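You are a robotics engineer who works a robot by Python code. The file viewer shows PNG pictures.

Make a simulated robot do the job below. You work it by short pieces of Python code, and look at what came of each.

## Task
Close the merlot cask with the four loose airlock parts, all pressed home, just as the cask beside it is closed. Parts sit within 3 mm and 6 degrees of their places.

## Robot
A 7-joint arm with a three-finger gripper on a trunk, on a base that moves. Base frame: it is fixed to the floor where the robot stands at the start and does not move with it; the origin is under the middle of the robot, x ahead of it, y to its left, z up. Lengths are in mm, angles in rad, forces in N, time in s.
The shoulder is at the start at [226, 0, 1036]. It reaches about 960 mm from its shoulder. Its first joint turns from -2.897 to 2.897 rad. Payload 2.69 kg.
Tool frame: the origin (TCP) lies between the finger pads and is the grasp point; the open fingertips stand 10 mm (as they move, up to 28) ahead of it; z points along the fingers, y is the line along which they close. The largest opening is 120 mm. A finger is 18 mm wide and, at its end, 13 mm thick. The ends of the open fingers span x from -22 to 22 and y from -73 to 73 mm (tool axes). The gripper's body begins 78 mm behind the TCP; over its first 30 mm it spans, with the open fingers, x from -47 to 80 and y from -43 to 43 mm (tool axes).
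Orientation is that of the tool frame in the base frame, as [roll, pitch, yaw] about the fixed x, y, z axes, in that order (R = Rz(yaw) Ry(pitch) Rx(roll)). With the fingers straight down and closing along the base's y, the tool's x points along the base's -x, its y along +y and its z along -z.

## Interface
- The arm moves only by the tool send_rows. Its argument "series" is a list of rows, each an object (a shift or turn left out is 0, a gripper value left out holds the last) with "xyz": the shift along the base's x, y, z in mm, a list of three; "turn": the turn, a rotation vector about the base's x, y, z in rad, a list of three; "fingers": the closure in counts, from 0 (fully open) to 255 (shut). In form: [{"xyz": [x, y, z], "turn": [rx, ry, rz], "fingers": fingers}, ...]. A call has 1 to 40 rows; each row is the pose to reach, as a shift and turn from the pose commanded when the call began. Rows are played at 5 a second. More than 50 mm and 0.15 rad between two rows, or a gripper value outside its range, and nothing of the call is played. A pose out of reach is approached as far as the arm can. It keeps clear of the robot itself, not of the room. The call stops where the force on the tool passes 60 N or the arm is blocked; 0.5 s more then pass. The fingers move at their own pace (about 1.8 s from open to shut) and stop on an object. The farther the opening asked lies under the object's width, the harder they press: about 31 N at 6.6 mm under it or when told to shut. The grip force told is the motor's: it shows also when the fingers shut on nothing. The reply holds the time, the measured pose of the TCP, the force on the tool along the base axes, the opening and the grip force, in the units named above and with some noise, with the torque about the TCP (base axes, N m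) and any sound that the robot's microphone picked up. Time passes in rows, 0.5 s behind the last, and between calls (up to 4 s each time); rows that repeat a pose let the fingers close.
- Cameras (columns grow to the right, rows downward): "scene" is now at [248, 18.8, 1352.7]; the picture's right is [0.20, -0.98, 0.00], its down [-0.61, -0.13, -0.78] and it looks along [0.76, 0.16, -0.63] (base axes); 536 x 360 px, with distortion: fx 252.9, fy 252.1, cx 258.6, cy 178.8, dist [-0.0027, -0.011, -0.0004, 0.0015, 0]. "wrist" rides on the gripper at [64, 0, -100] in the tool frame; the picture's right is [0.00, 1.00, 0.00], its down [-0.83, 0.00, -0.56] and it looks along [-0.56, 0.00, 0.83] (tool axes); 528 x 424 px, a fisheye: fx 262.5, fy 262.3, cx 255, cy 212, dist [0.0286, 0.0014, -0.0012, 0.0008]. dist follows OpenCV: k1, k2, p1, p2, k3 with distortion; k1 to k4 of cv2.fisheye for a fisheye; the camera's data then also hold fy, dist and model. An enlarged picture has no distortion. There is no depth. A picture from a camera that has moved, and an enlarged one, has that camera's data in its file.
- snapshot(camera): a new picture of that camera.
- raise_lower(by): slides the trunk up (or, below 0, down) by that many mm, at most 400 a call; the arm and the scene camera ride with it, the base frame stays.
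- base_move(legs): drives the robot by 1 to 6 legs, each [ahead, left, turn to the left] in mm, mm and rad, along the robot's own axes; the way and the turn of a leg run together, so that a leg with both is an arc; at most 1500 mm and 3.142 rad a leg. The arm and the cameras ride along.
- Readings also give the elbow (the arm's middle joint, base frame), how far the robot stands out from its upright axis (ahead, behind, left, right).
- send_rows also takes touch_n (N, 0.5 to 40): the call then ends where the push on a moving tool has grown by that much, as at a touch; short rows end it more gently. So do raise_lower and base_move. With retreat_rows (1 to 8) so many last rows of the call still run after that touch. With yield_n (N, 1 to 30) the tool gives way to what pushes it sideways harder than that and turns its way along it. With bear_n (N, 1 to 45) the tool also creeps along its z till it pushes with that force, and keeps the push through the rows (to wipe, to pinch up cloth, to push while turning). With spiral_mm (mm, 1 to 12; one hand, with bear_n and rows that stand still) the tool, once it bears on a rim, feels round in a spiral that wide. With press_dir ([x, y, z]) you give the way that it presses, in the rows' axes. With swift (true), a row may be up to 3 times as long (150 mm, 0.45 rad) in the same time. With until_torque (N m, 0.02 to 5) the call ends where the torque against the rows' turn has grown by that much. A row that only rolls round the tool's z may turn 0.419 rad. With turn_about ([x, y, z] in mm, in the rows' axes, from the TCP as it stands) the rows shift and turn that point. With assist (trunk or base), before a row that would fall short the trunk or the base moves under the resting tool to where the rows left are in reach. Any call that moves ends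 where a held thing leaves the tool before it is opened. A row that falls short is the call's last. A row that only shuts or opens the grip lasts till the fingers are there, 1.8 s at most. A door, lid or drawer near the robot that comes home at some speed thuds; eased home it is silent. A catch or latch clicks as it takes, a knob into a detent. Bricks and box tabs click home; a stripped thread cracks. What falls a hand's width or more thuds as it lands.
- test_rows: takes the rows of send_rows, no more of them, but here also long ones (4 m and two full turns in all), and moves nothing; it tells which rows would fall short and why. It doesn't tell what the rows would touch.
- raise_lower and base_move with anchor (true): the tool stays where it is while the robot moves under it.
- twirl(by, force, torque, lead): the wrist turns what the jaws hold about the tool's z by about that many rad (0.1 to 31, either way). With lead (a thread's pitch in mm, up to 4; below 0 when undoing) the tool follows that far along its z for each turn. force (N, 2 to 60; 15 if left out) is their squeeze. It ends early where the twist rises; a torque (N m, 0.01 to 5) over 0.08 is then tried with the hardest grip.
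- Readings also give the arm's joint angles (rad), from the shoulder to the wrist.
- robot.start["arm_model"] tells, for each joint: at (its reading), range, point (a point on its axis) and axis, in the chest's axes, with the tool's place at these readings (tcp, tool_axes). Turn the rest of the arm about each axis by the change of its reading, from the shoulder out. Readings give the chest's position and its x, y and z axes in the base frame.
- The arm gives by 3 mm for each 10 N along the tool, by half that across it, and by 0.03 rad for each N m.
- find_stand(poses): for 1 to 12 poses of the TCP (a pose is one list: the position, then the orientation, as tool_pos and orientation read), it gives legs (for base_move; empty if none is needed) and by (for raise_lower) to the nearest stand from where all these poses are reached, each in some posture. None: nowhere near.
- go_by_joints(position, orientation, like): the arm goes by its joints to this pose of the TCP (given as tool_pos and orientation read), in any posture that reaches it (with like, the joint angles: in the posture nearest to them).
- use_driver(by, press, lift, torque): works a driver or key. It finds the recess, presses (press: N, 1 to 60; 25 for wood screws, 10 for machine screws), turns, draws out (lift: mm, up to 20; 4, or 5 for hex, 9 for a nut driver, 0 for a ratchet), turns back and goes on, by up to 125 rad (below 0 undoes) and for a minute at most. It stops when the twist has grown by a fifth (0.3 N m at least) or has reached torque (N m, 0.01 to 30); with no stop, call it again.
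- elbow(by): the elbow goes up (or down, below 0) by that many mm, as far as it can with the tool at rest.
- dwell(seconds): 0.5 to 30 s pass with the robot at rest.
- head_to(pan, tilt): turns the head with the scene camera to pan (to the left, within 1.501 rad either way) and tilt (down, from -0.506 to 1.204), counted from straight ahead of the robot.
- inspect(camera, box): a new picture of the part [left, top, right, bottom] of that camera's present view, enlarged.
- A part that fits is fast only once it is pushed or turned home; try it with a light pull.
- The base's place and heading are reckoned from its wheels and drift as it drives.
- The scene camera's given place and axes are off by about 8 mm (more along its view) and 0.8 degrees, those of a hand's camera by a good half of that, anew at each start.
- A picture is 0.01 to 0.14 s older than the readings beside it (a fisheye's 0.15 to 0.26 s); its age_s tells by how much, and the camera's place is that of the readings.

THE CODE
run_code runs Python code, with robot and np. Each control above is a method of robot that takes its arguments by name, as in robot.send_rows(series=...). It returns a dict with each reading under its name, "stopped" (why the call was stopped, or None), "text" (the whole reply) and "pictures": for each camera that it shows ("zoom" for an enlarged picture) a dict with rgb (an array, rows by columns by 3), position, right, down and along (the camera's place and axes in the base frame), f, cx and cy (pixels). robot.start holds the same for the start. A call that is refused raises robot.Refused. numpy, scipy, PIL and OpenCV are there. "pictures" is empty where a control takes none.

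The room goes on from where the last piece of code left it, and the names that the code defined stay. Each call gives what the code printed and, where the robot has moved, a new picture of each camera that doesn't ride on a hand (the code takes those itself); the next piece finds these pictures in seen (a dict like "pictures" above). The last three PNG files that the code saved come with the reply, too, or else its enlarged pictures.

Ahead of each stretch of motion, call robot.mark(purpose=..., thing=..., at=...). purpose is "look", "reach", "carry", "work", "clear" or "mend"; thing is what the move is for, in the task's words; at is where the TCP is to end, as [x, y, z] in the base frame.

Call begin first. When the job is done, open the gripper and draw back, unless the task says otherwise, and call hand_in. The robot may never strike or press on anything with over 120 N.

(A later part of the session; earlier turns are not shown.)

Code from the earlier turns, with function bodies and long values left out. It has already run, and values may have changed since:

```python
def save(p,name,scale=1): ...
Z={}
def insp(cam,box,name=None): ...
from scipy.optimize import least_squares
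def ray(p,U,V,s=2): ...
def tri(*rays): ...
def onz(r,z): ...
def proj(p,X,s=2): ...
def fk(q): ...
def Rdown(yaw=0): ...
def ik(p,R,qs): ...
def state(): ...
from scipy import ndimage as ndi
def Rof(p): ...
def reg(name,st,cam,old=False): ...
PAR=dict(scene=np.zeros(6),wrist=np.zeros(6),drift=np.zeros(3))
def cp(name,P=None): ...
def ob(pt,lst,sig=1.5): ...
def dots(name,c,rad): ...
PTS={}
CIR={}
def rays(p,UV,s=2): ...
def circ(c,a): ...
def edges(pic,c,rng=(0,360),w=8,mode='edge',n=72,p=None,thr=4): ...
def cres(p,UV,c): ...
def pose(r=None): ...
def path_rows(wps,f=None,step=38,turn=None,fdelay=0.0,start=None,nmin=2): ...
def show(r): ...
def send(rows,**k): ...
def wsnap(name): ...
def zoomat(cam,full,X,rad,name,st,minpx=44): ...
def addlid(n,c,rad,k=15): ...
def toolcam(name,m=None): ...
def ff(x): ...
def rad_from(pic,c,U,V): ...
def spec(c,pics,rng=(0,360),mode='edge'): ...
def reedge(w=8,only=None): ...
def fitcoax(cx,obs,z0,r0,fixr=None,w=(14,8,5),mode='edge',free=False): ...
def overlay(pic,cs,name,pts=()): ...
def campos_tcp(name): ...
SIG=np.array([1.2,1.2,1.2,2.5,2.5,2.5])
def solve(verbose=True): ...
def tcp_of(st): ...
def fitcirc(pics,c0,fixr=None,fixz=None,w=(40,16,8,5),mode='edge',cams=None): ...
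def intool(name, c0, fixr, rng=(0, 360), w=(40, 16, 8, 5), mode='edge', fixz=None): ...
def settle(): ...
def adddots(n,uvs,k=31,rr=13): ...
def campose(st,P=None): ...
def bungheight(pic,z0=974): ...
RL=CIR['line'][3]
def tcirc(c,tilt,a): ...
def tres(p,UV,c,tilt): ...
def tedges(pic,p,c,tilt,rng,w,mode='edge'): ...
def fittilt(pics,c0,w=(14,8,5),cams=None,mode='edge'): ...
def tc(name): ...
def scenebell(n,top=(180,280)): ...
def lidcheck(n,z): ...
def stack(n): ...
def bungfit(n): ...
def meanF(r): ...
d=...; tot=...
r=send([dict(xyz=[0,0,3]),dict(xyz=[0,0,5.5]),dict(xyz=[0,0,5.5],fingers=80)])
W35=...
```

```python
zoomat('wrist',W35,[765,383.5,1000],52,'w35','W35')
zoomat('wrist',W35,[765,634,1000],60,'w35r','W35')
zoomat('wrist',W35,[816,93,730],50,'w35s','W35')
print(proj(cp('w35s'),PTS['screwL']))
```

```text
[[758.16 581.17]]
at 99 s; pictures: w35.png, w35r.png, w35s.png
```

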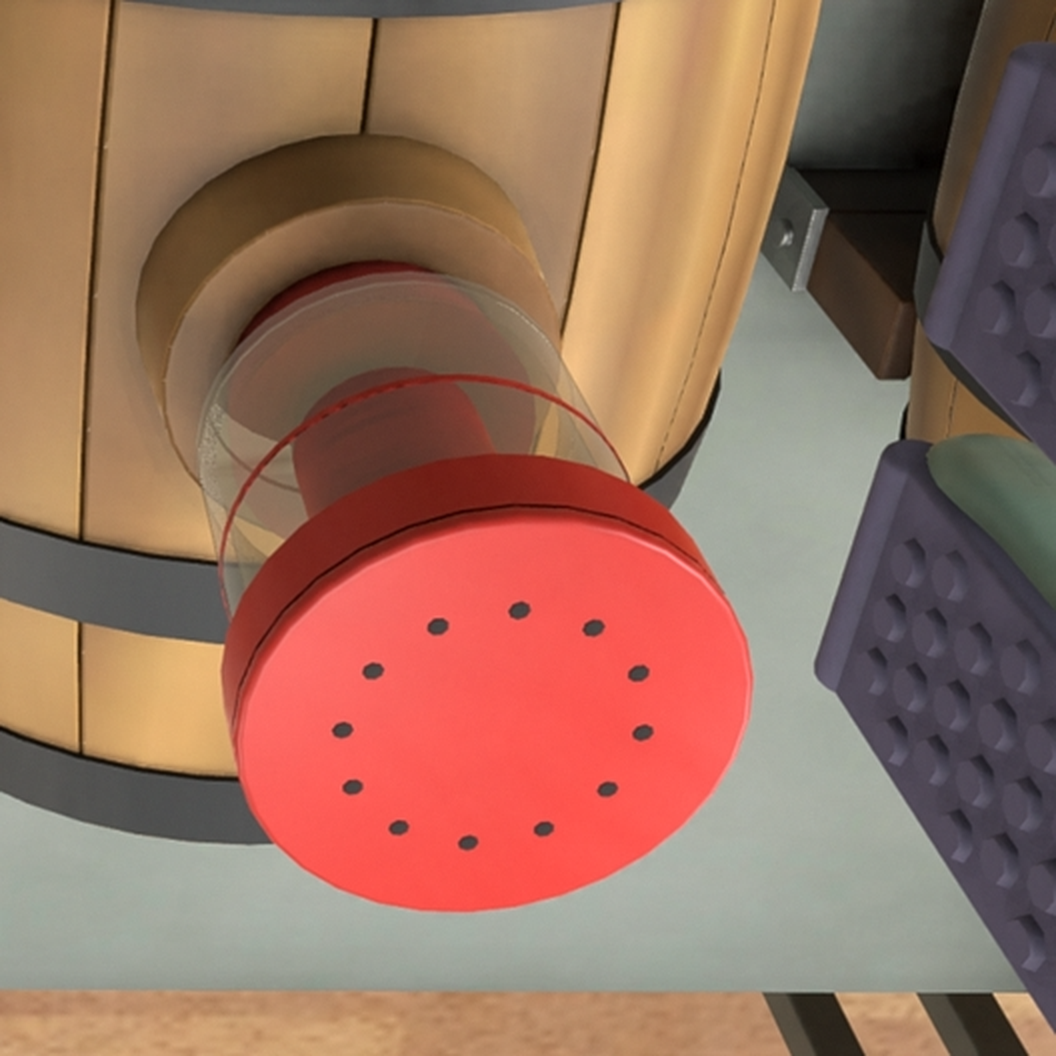

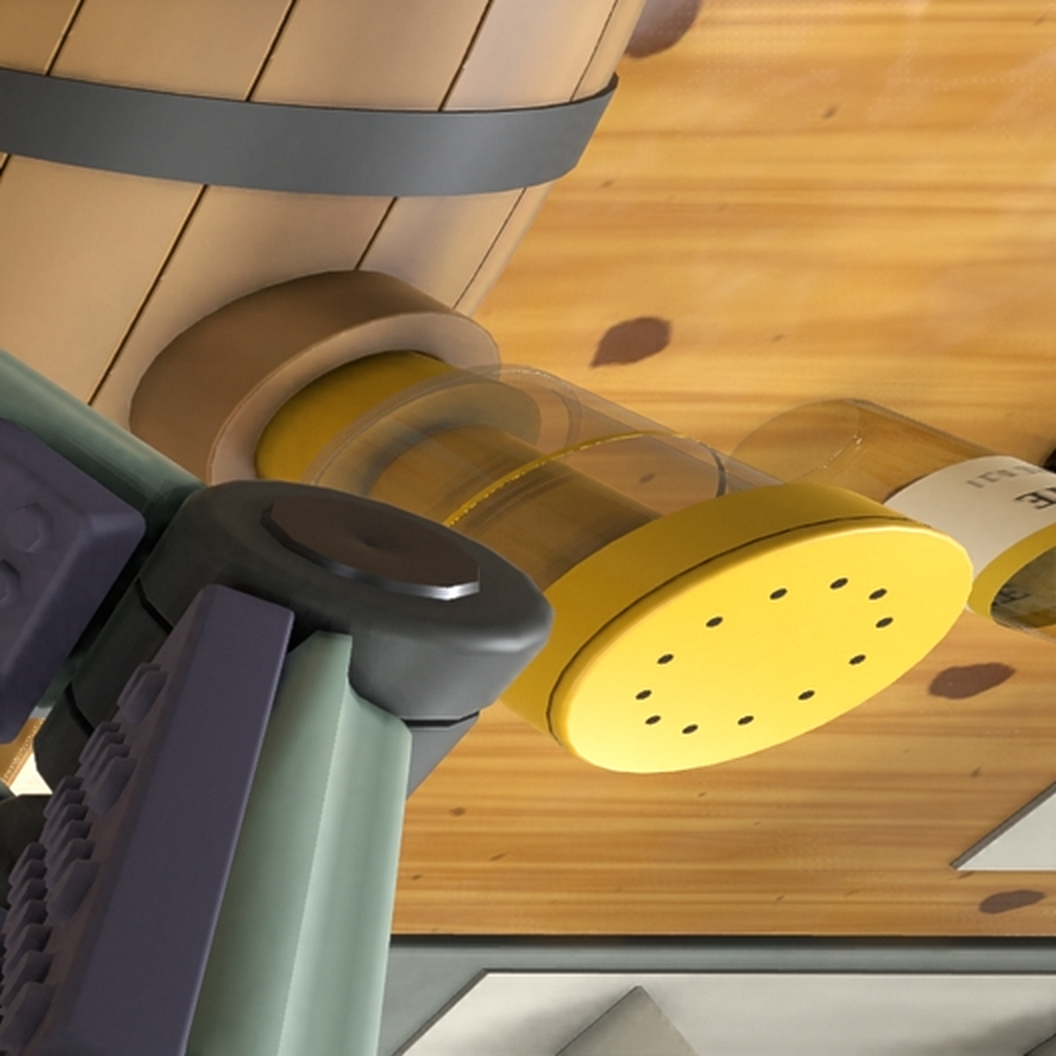

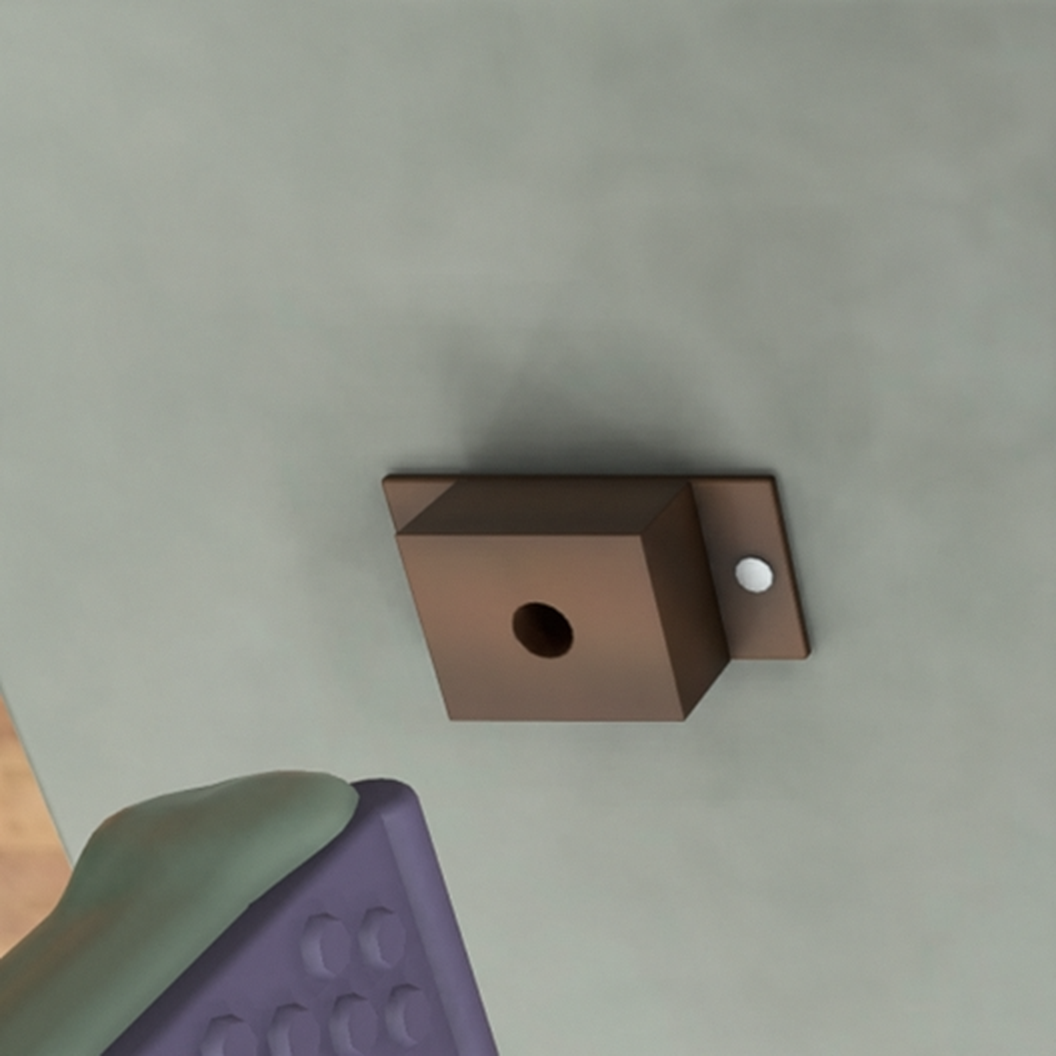

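```python
ldp=np.array([PTS[f'ld{i}'] for i in range(0,12,2)]); RD=np.linalg.norm((ldp-ldp.mean(0))[:,:2],axis=1).mean(); print('dot ring',RD)
def refine(n,uvs,k=21,rr=8):
    g=Z[n]['rgb'].astype(float)[:,:,0]; bg=ndi.median_filter(g,k); d=np.clip(bg-g,0,None); yy,xx=np.mgrid[:g.shape[0],:g.shape[1]]; out=[]
    for uv in uvs:
        w=d*(np.hypot(xx-uv[0]/2,yy-uv[1]/2)<rr)*(d>20); out.append((np.array([(w*xx).sum(),(w*yy).sum()])/w.sum()+.5)*2-.5)
    return np.array(out)
DO={'w35':refine('w35',[(468,843),(543,829),(607,789),(643,733),(638,673),(594,628),(519,610),(437,626),(373,671),(342,730),(352,787),(399,828)],rr=9),
's35':refine('s35',[(484,199),(529,198),(569,210),(593,232),(594,261),(571,287),(531,303),(484,305),(443,292),(420,267),(421,239),(445,214)],rr=6),
'w35r':refine('w35r',[(689,729),(745,720),(807,695),(857,659),(884,622),(878,594),(839,583),(779,594),(714,622),(665,659),(643,695),(653,720)],rr=7),
's35r':refine('s35r',[(376,182),(392,155),(429,132),(476,118),(522,116),(556,127),(567,148),(554,174),(517,199),(469,214),(420,216),(386,204)],rr=6)}
def ring(x):
    a=x[5]+np.arange(12)*np.pi/6; return tcirc(np.r_[x[:3],RD],x[3:5],a)
colE={}
for n,c,rng in [('w35',CIR['holeO'],(-75,60)),('s35',CIR['holeO'],(-80,80)),('w35r',[765,634.1,955,28.81],(-100,20)),('s35r',[765,634.1,955,28.81],(-90,90))]:
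    cc=fitcirc([(n,rng)],c,fixr=28.81,fixz=955.2,w=(24,12,6)); colE[n]=edges(n,cc[0],rng,5,n=40); print(n,cc)
def f(x,rep=False):
    P=dict(PAR); P['st_W35']=x[:6]; P['st_S35']=x[6:12]; r=[x[:6]/SIG,x[6:12]/(SIG*.6)]
    for n in DO:
        ref=n.endswith('r'); p=cp(n,P); L=x[18:24] if ref else x[12:18]; q=proj(p,ring(L))
        e=np.array([u-q[np.argmin(np.linalg.norm(q-u,axis=1))] for u in DO[n]]); r.append(e.ravel()/0.7)
        c=np.r_[x[24:26],CIR['holeO'][2],28.81] if ref else CIR['holeO']
        ec=cres(p,colE[n],c); r.append(np.clip(ec,-2,2)*0.6)
        if rep: print(n,np.abs(e).mean().round(2),np.median(np.abs(ec)).round(2))
    r.append((proj(cp('w35s',P),PTS['screwL'])[0]-[754,574])/2)
    return np.concatenate(r)
x0=np.r_[np.zeros(12),765.4,383.5,1034.5,0,0,0,765,634.1,1036.5,0,0,0,765,634.1]
s=least_squares(f,x0,x_scale=np.r_[np.ones(12),1,1,1,.02,.02,.02,1,1,1,.02,.02,.02,1,1]); x=s.x; f(x,True)
print('merlot lid rel collar',x[12:15]-CIR['holeO'][:3],np.degrees(x[15:18]))
print('ref lid rel collar',x[18:21]-np.r_[x[24:26],CIR['holeO'][2]],np.degrees(x[21:24]),'collar',x[24:26])
PAR['st_W35']=x[:6]; PAR['st_S35']=x[6:12]
c=CIR['holeO'][:3]; cr=np.r_[x[24:26],c[2]]
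print('line',fitcirc([('w35',(-75,60)),('s35',(-100,100))],[765.4,383.4,1000,RL],fixr=RL,mode='red',w=(16,10,8))[0][:3]-c)
print('bell',fitcirc([('w35',(-70,70)),('s35',(-70,70))],[765.4,383.4,974.5,12.9],fixr=12.9,w=(12,8,5))[0][:3]-c)
print('body bottom',fitcirc([('w35',(-60,60)),('s35',(-50,50))],[765.4,383.4,971.4,25.9],fixr=25.9,w=(8,5))[0][:3]-c)
print('ref bell',fitcoax(cr,[('w35r',(-80,0)),('s35r',(-70,70))],976.5,12.9,fixr=12.9,w=(12,8,5))[0][:3]-cr)
print('ref body bottom',fitcoax(cr,[('w35r',(-90,0)),('s35r',(-50,50))],973.5,25.9,fixr=25.9,w=(8,5))[0][:3]-cr)
```

```text
dot ring 17.008177513616754
w35 (array([764.78, 383.05, 955.2 ,  28.81]), 0.39, [59])
s35 (array([765.46, 383.71, 955.2 ,  28.81]), 0.45, [58])
w35r (array([765.56, 641.86, 955.2 ,  28.81]), 2.14, [34])
s35r (array([764.68, 633.35, 955.2 ,  28.81]), 1.41, [58])
w35 0.04 0.63
s35 0.04 0.53
w35r 0.05 27.93
s35r 0.07 0.87
merlot lid rel collar [-0.52 -0.4  79.5 ] [-0.16 -0.33 -0.44]
ref lid rel collar [-0.1  -0.93 81.74] [0.01 0.05 0.14] collar [764.87 633.79]
line [-0.26 -0.41 44.84]
bell [-0.31 -0.48 19.41]
body bottom [-0.12 -0.51 16.39]
ref bell [ 0.    0.   21.48]
ref body bottom [ 0.    0.   18.15]
at 99 s; pictures: none, as the robot has not moved
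```

```python
cc=fitcirc([('w35r',(-100,25))],np.r_[cr,28.81],fixr=28.81,fixz=955.3,w=(12,8,5)); print(cc); colE['w35r']=edges('w35r',cc[0],(-100,25),5,n=40)
s=least_squares(f,x,x_scale=np.r_[np.ones(12),1,1,1,.02,.02,.02,1,1,1,.02,.02,.02,1,1]); x=s.x; f(x,True)
print('merlot lid rel collar',x[12:15]-CIR['holeO'][:3],np.degrees(x[15:18]))
print('ref lid rel collar',x[18:21]-np.r_[x[24:26],CIR['holeO'][2]],np.degrees(x[21:24]),'collar',x[24:26])
PAR['st_W35']=x[:6]; PAR['st_S35']=x[6:12]
overlay('w35r',[np.r_[x[24:26],955.3,28.81]],'o1.png',pts=ring(x[18:24]))
```

```text
(array([764.72, 633.18, 955.3 ,  28.81]), 1.04, [57])
w35 0.05 0.65
s35 0.04 0.55
w35r 0.05 0.61
s35r 0.07 0.92
merlot lid rel collar [-0.56 -0.42 79.56] [-0.16 -0.33 -0.45]
ref lid rel collar [-0.01 -0.81 81.76] [0.01 0.04 0.14] collar [764.76 633.68]
at 99 s; pictures: o1.png
```

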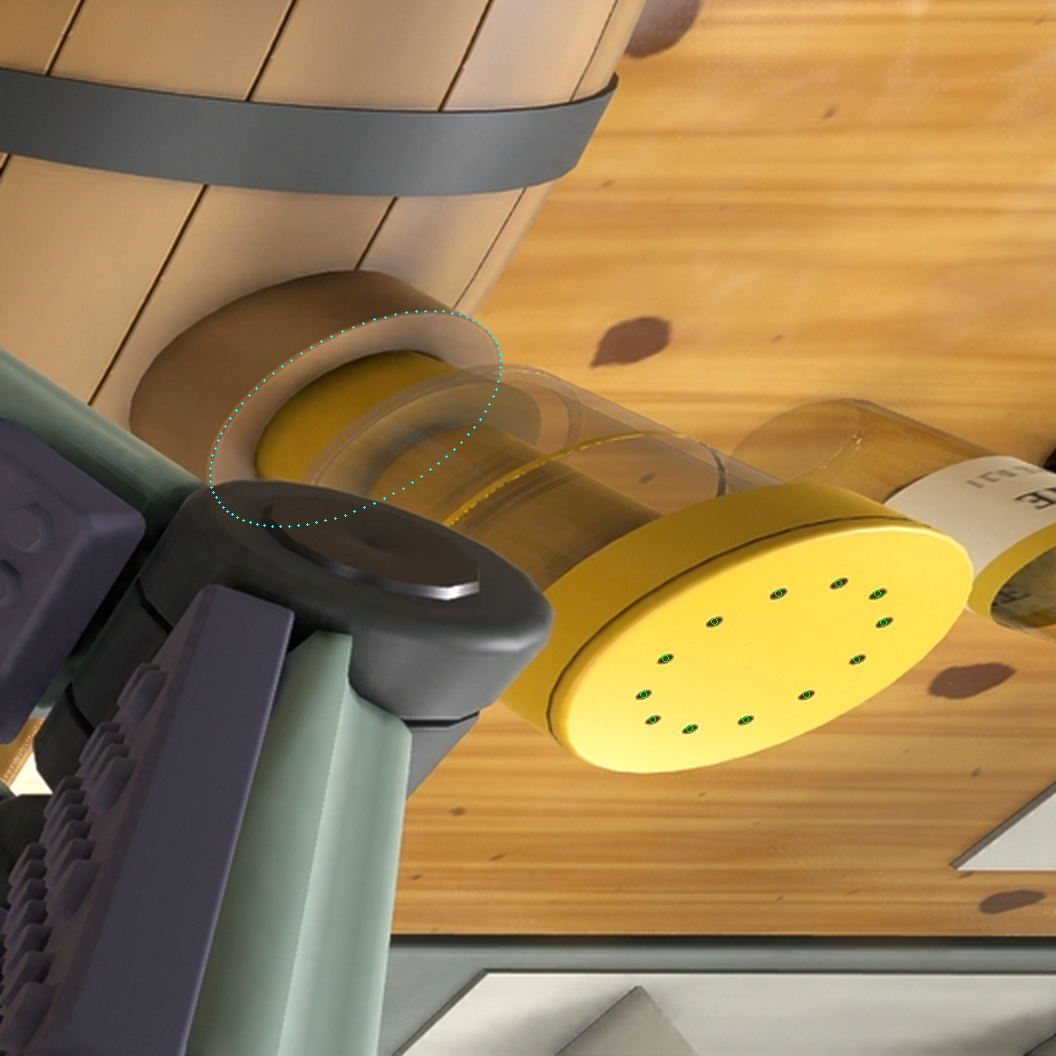

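Request:
hand_in()

```text
Handed in.
```

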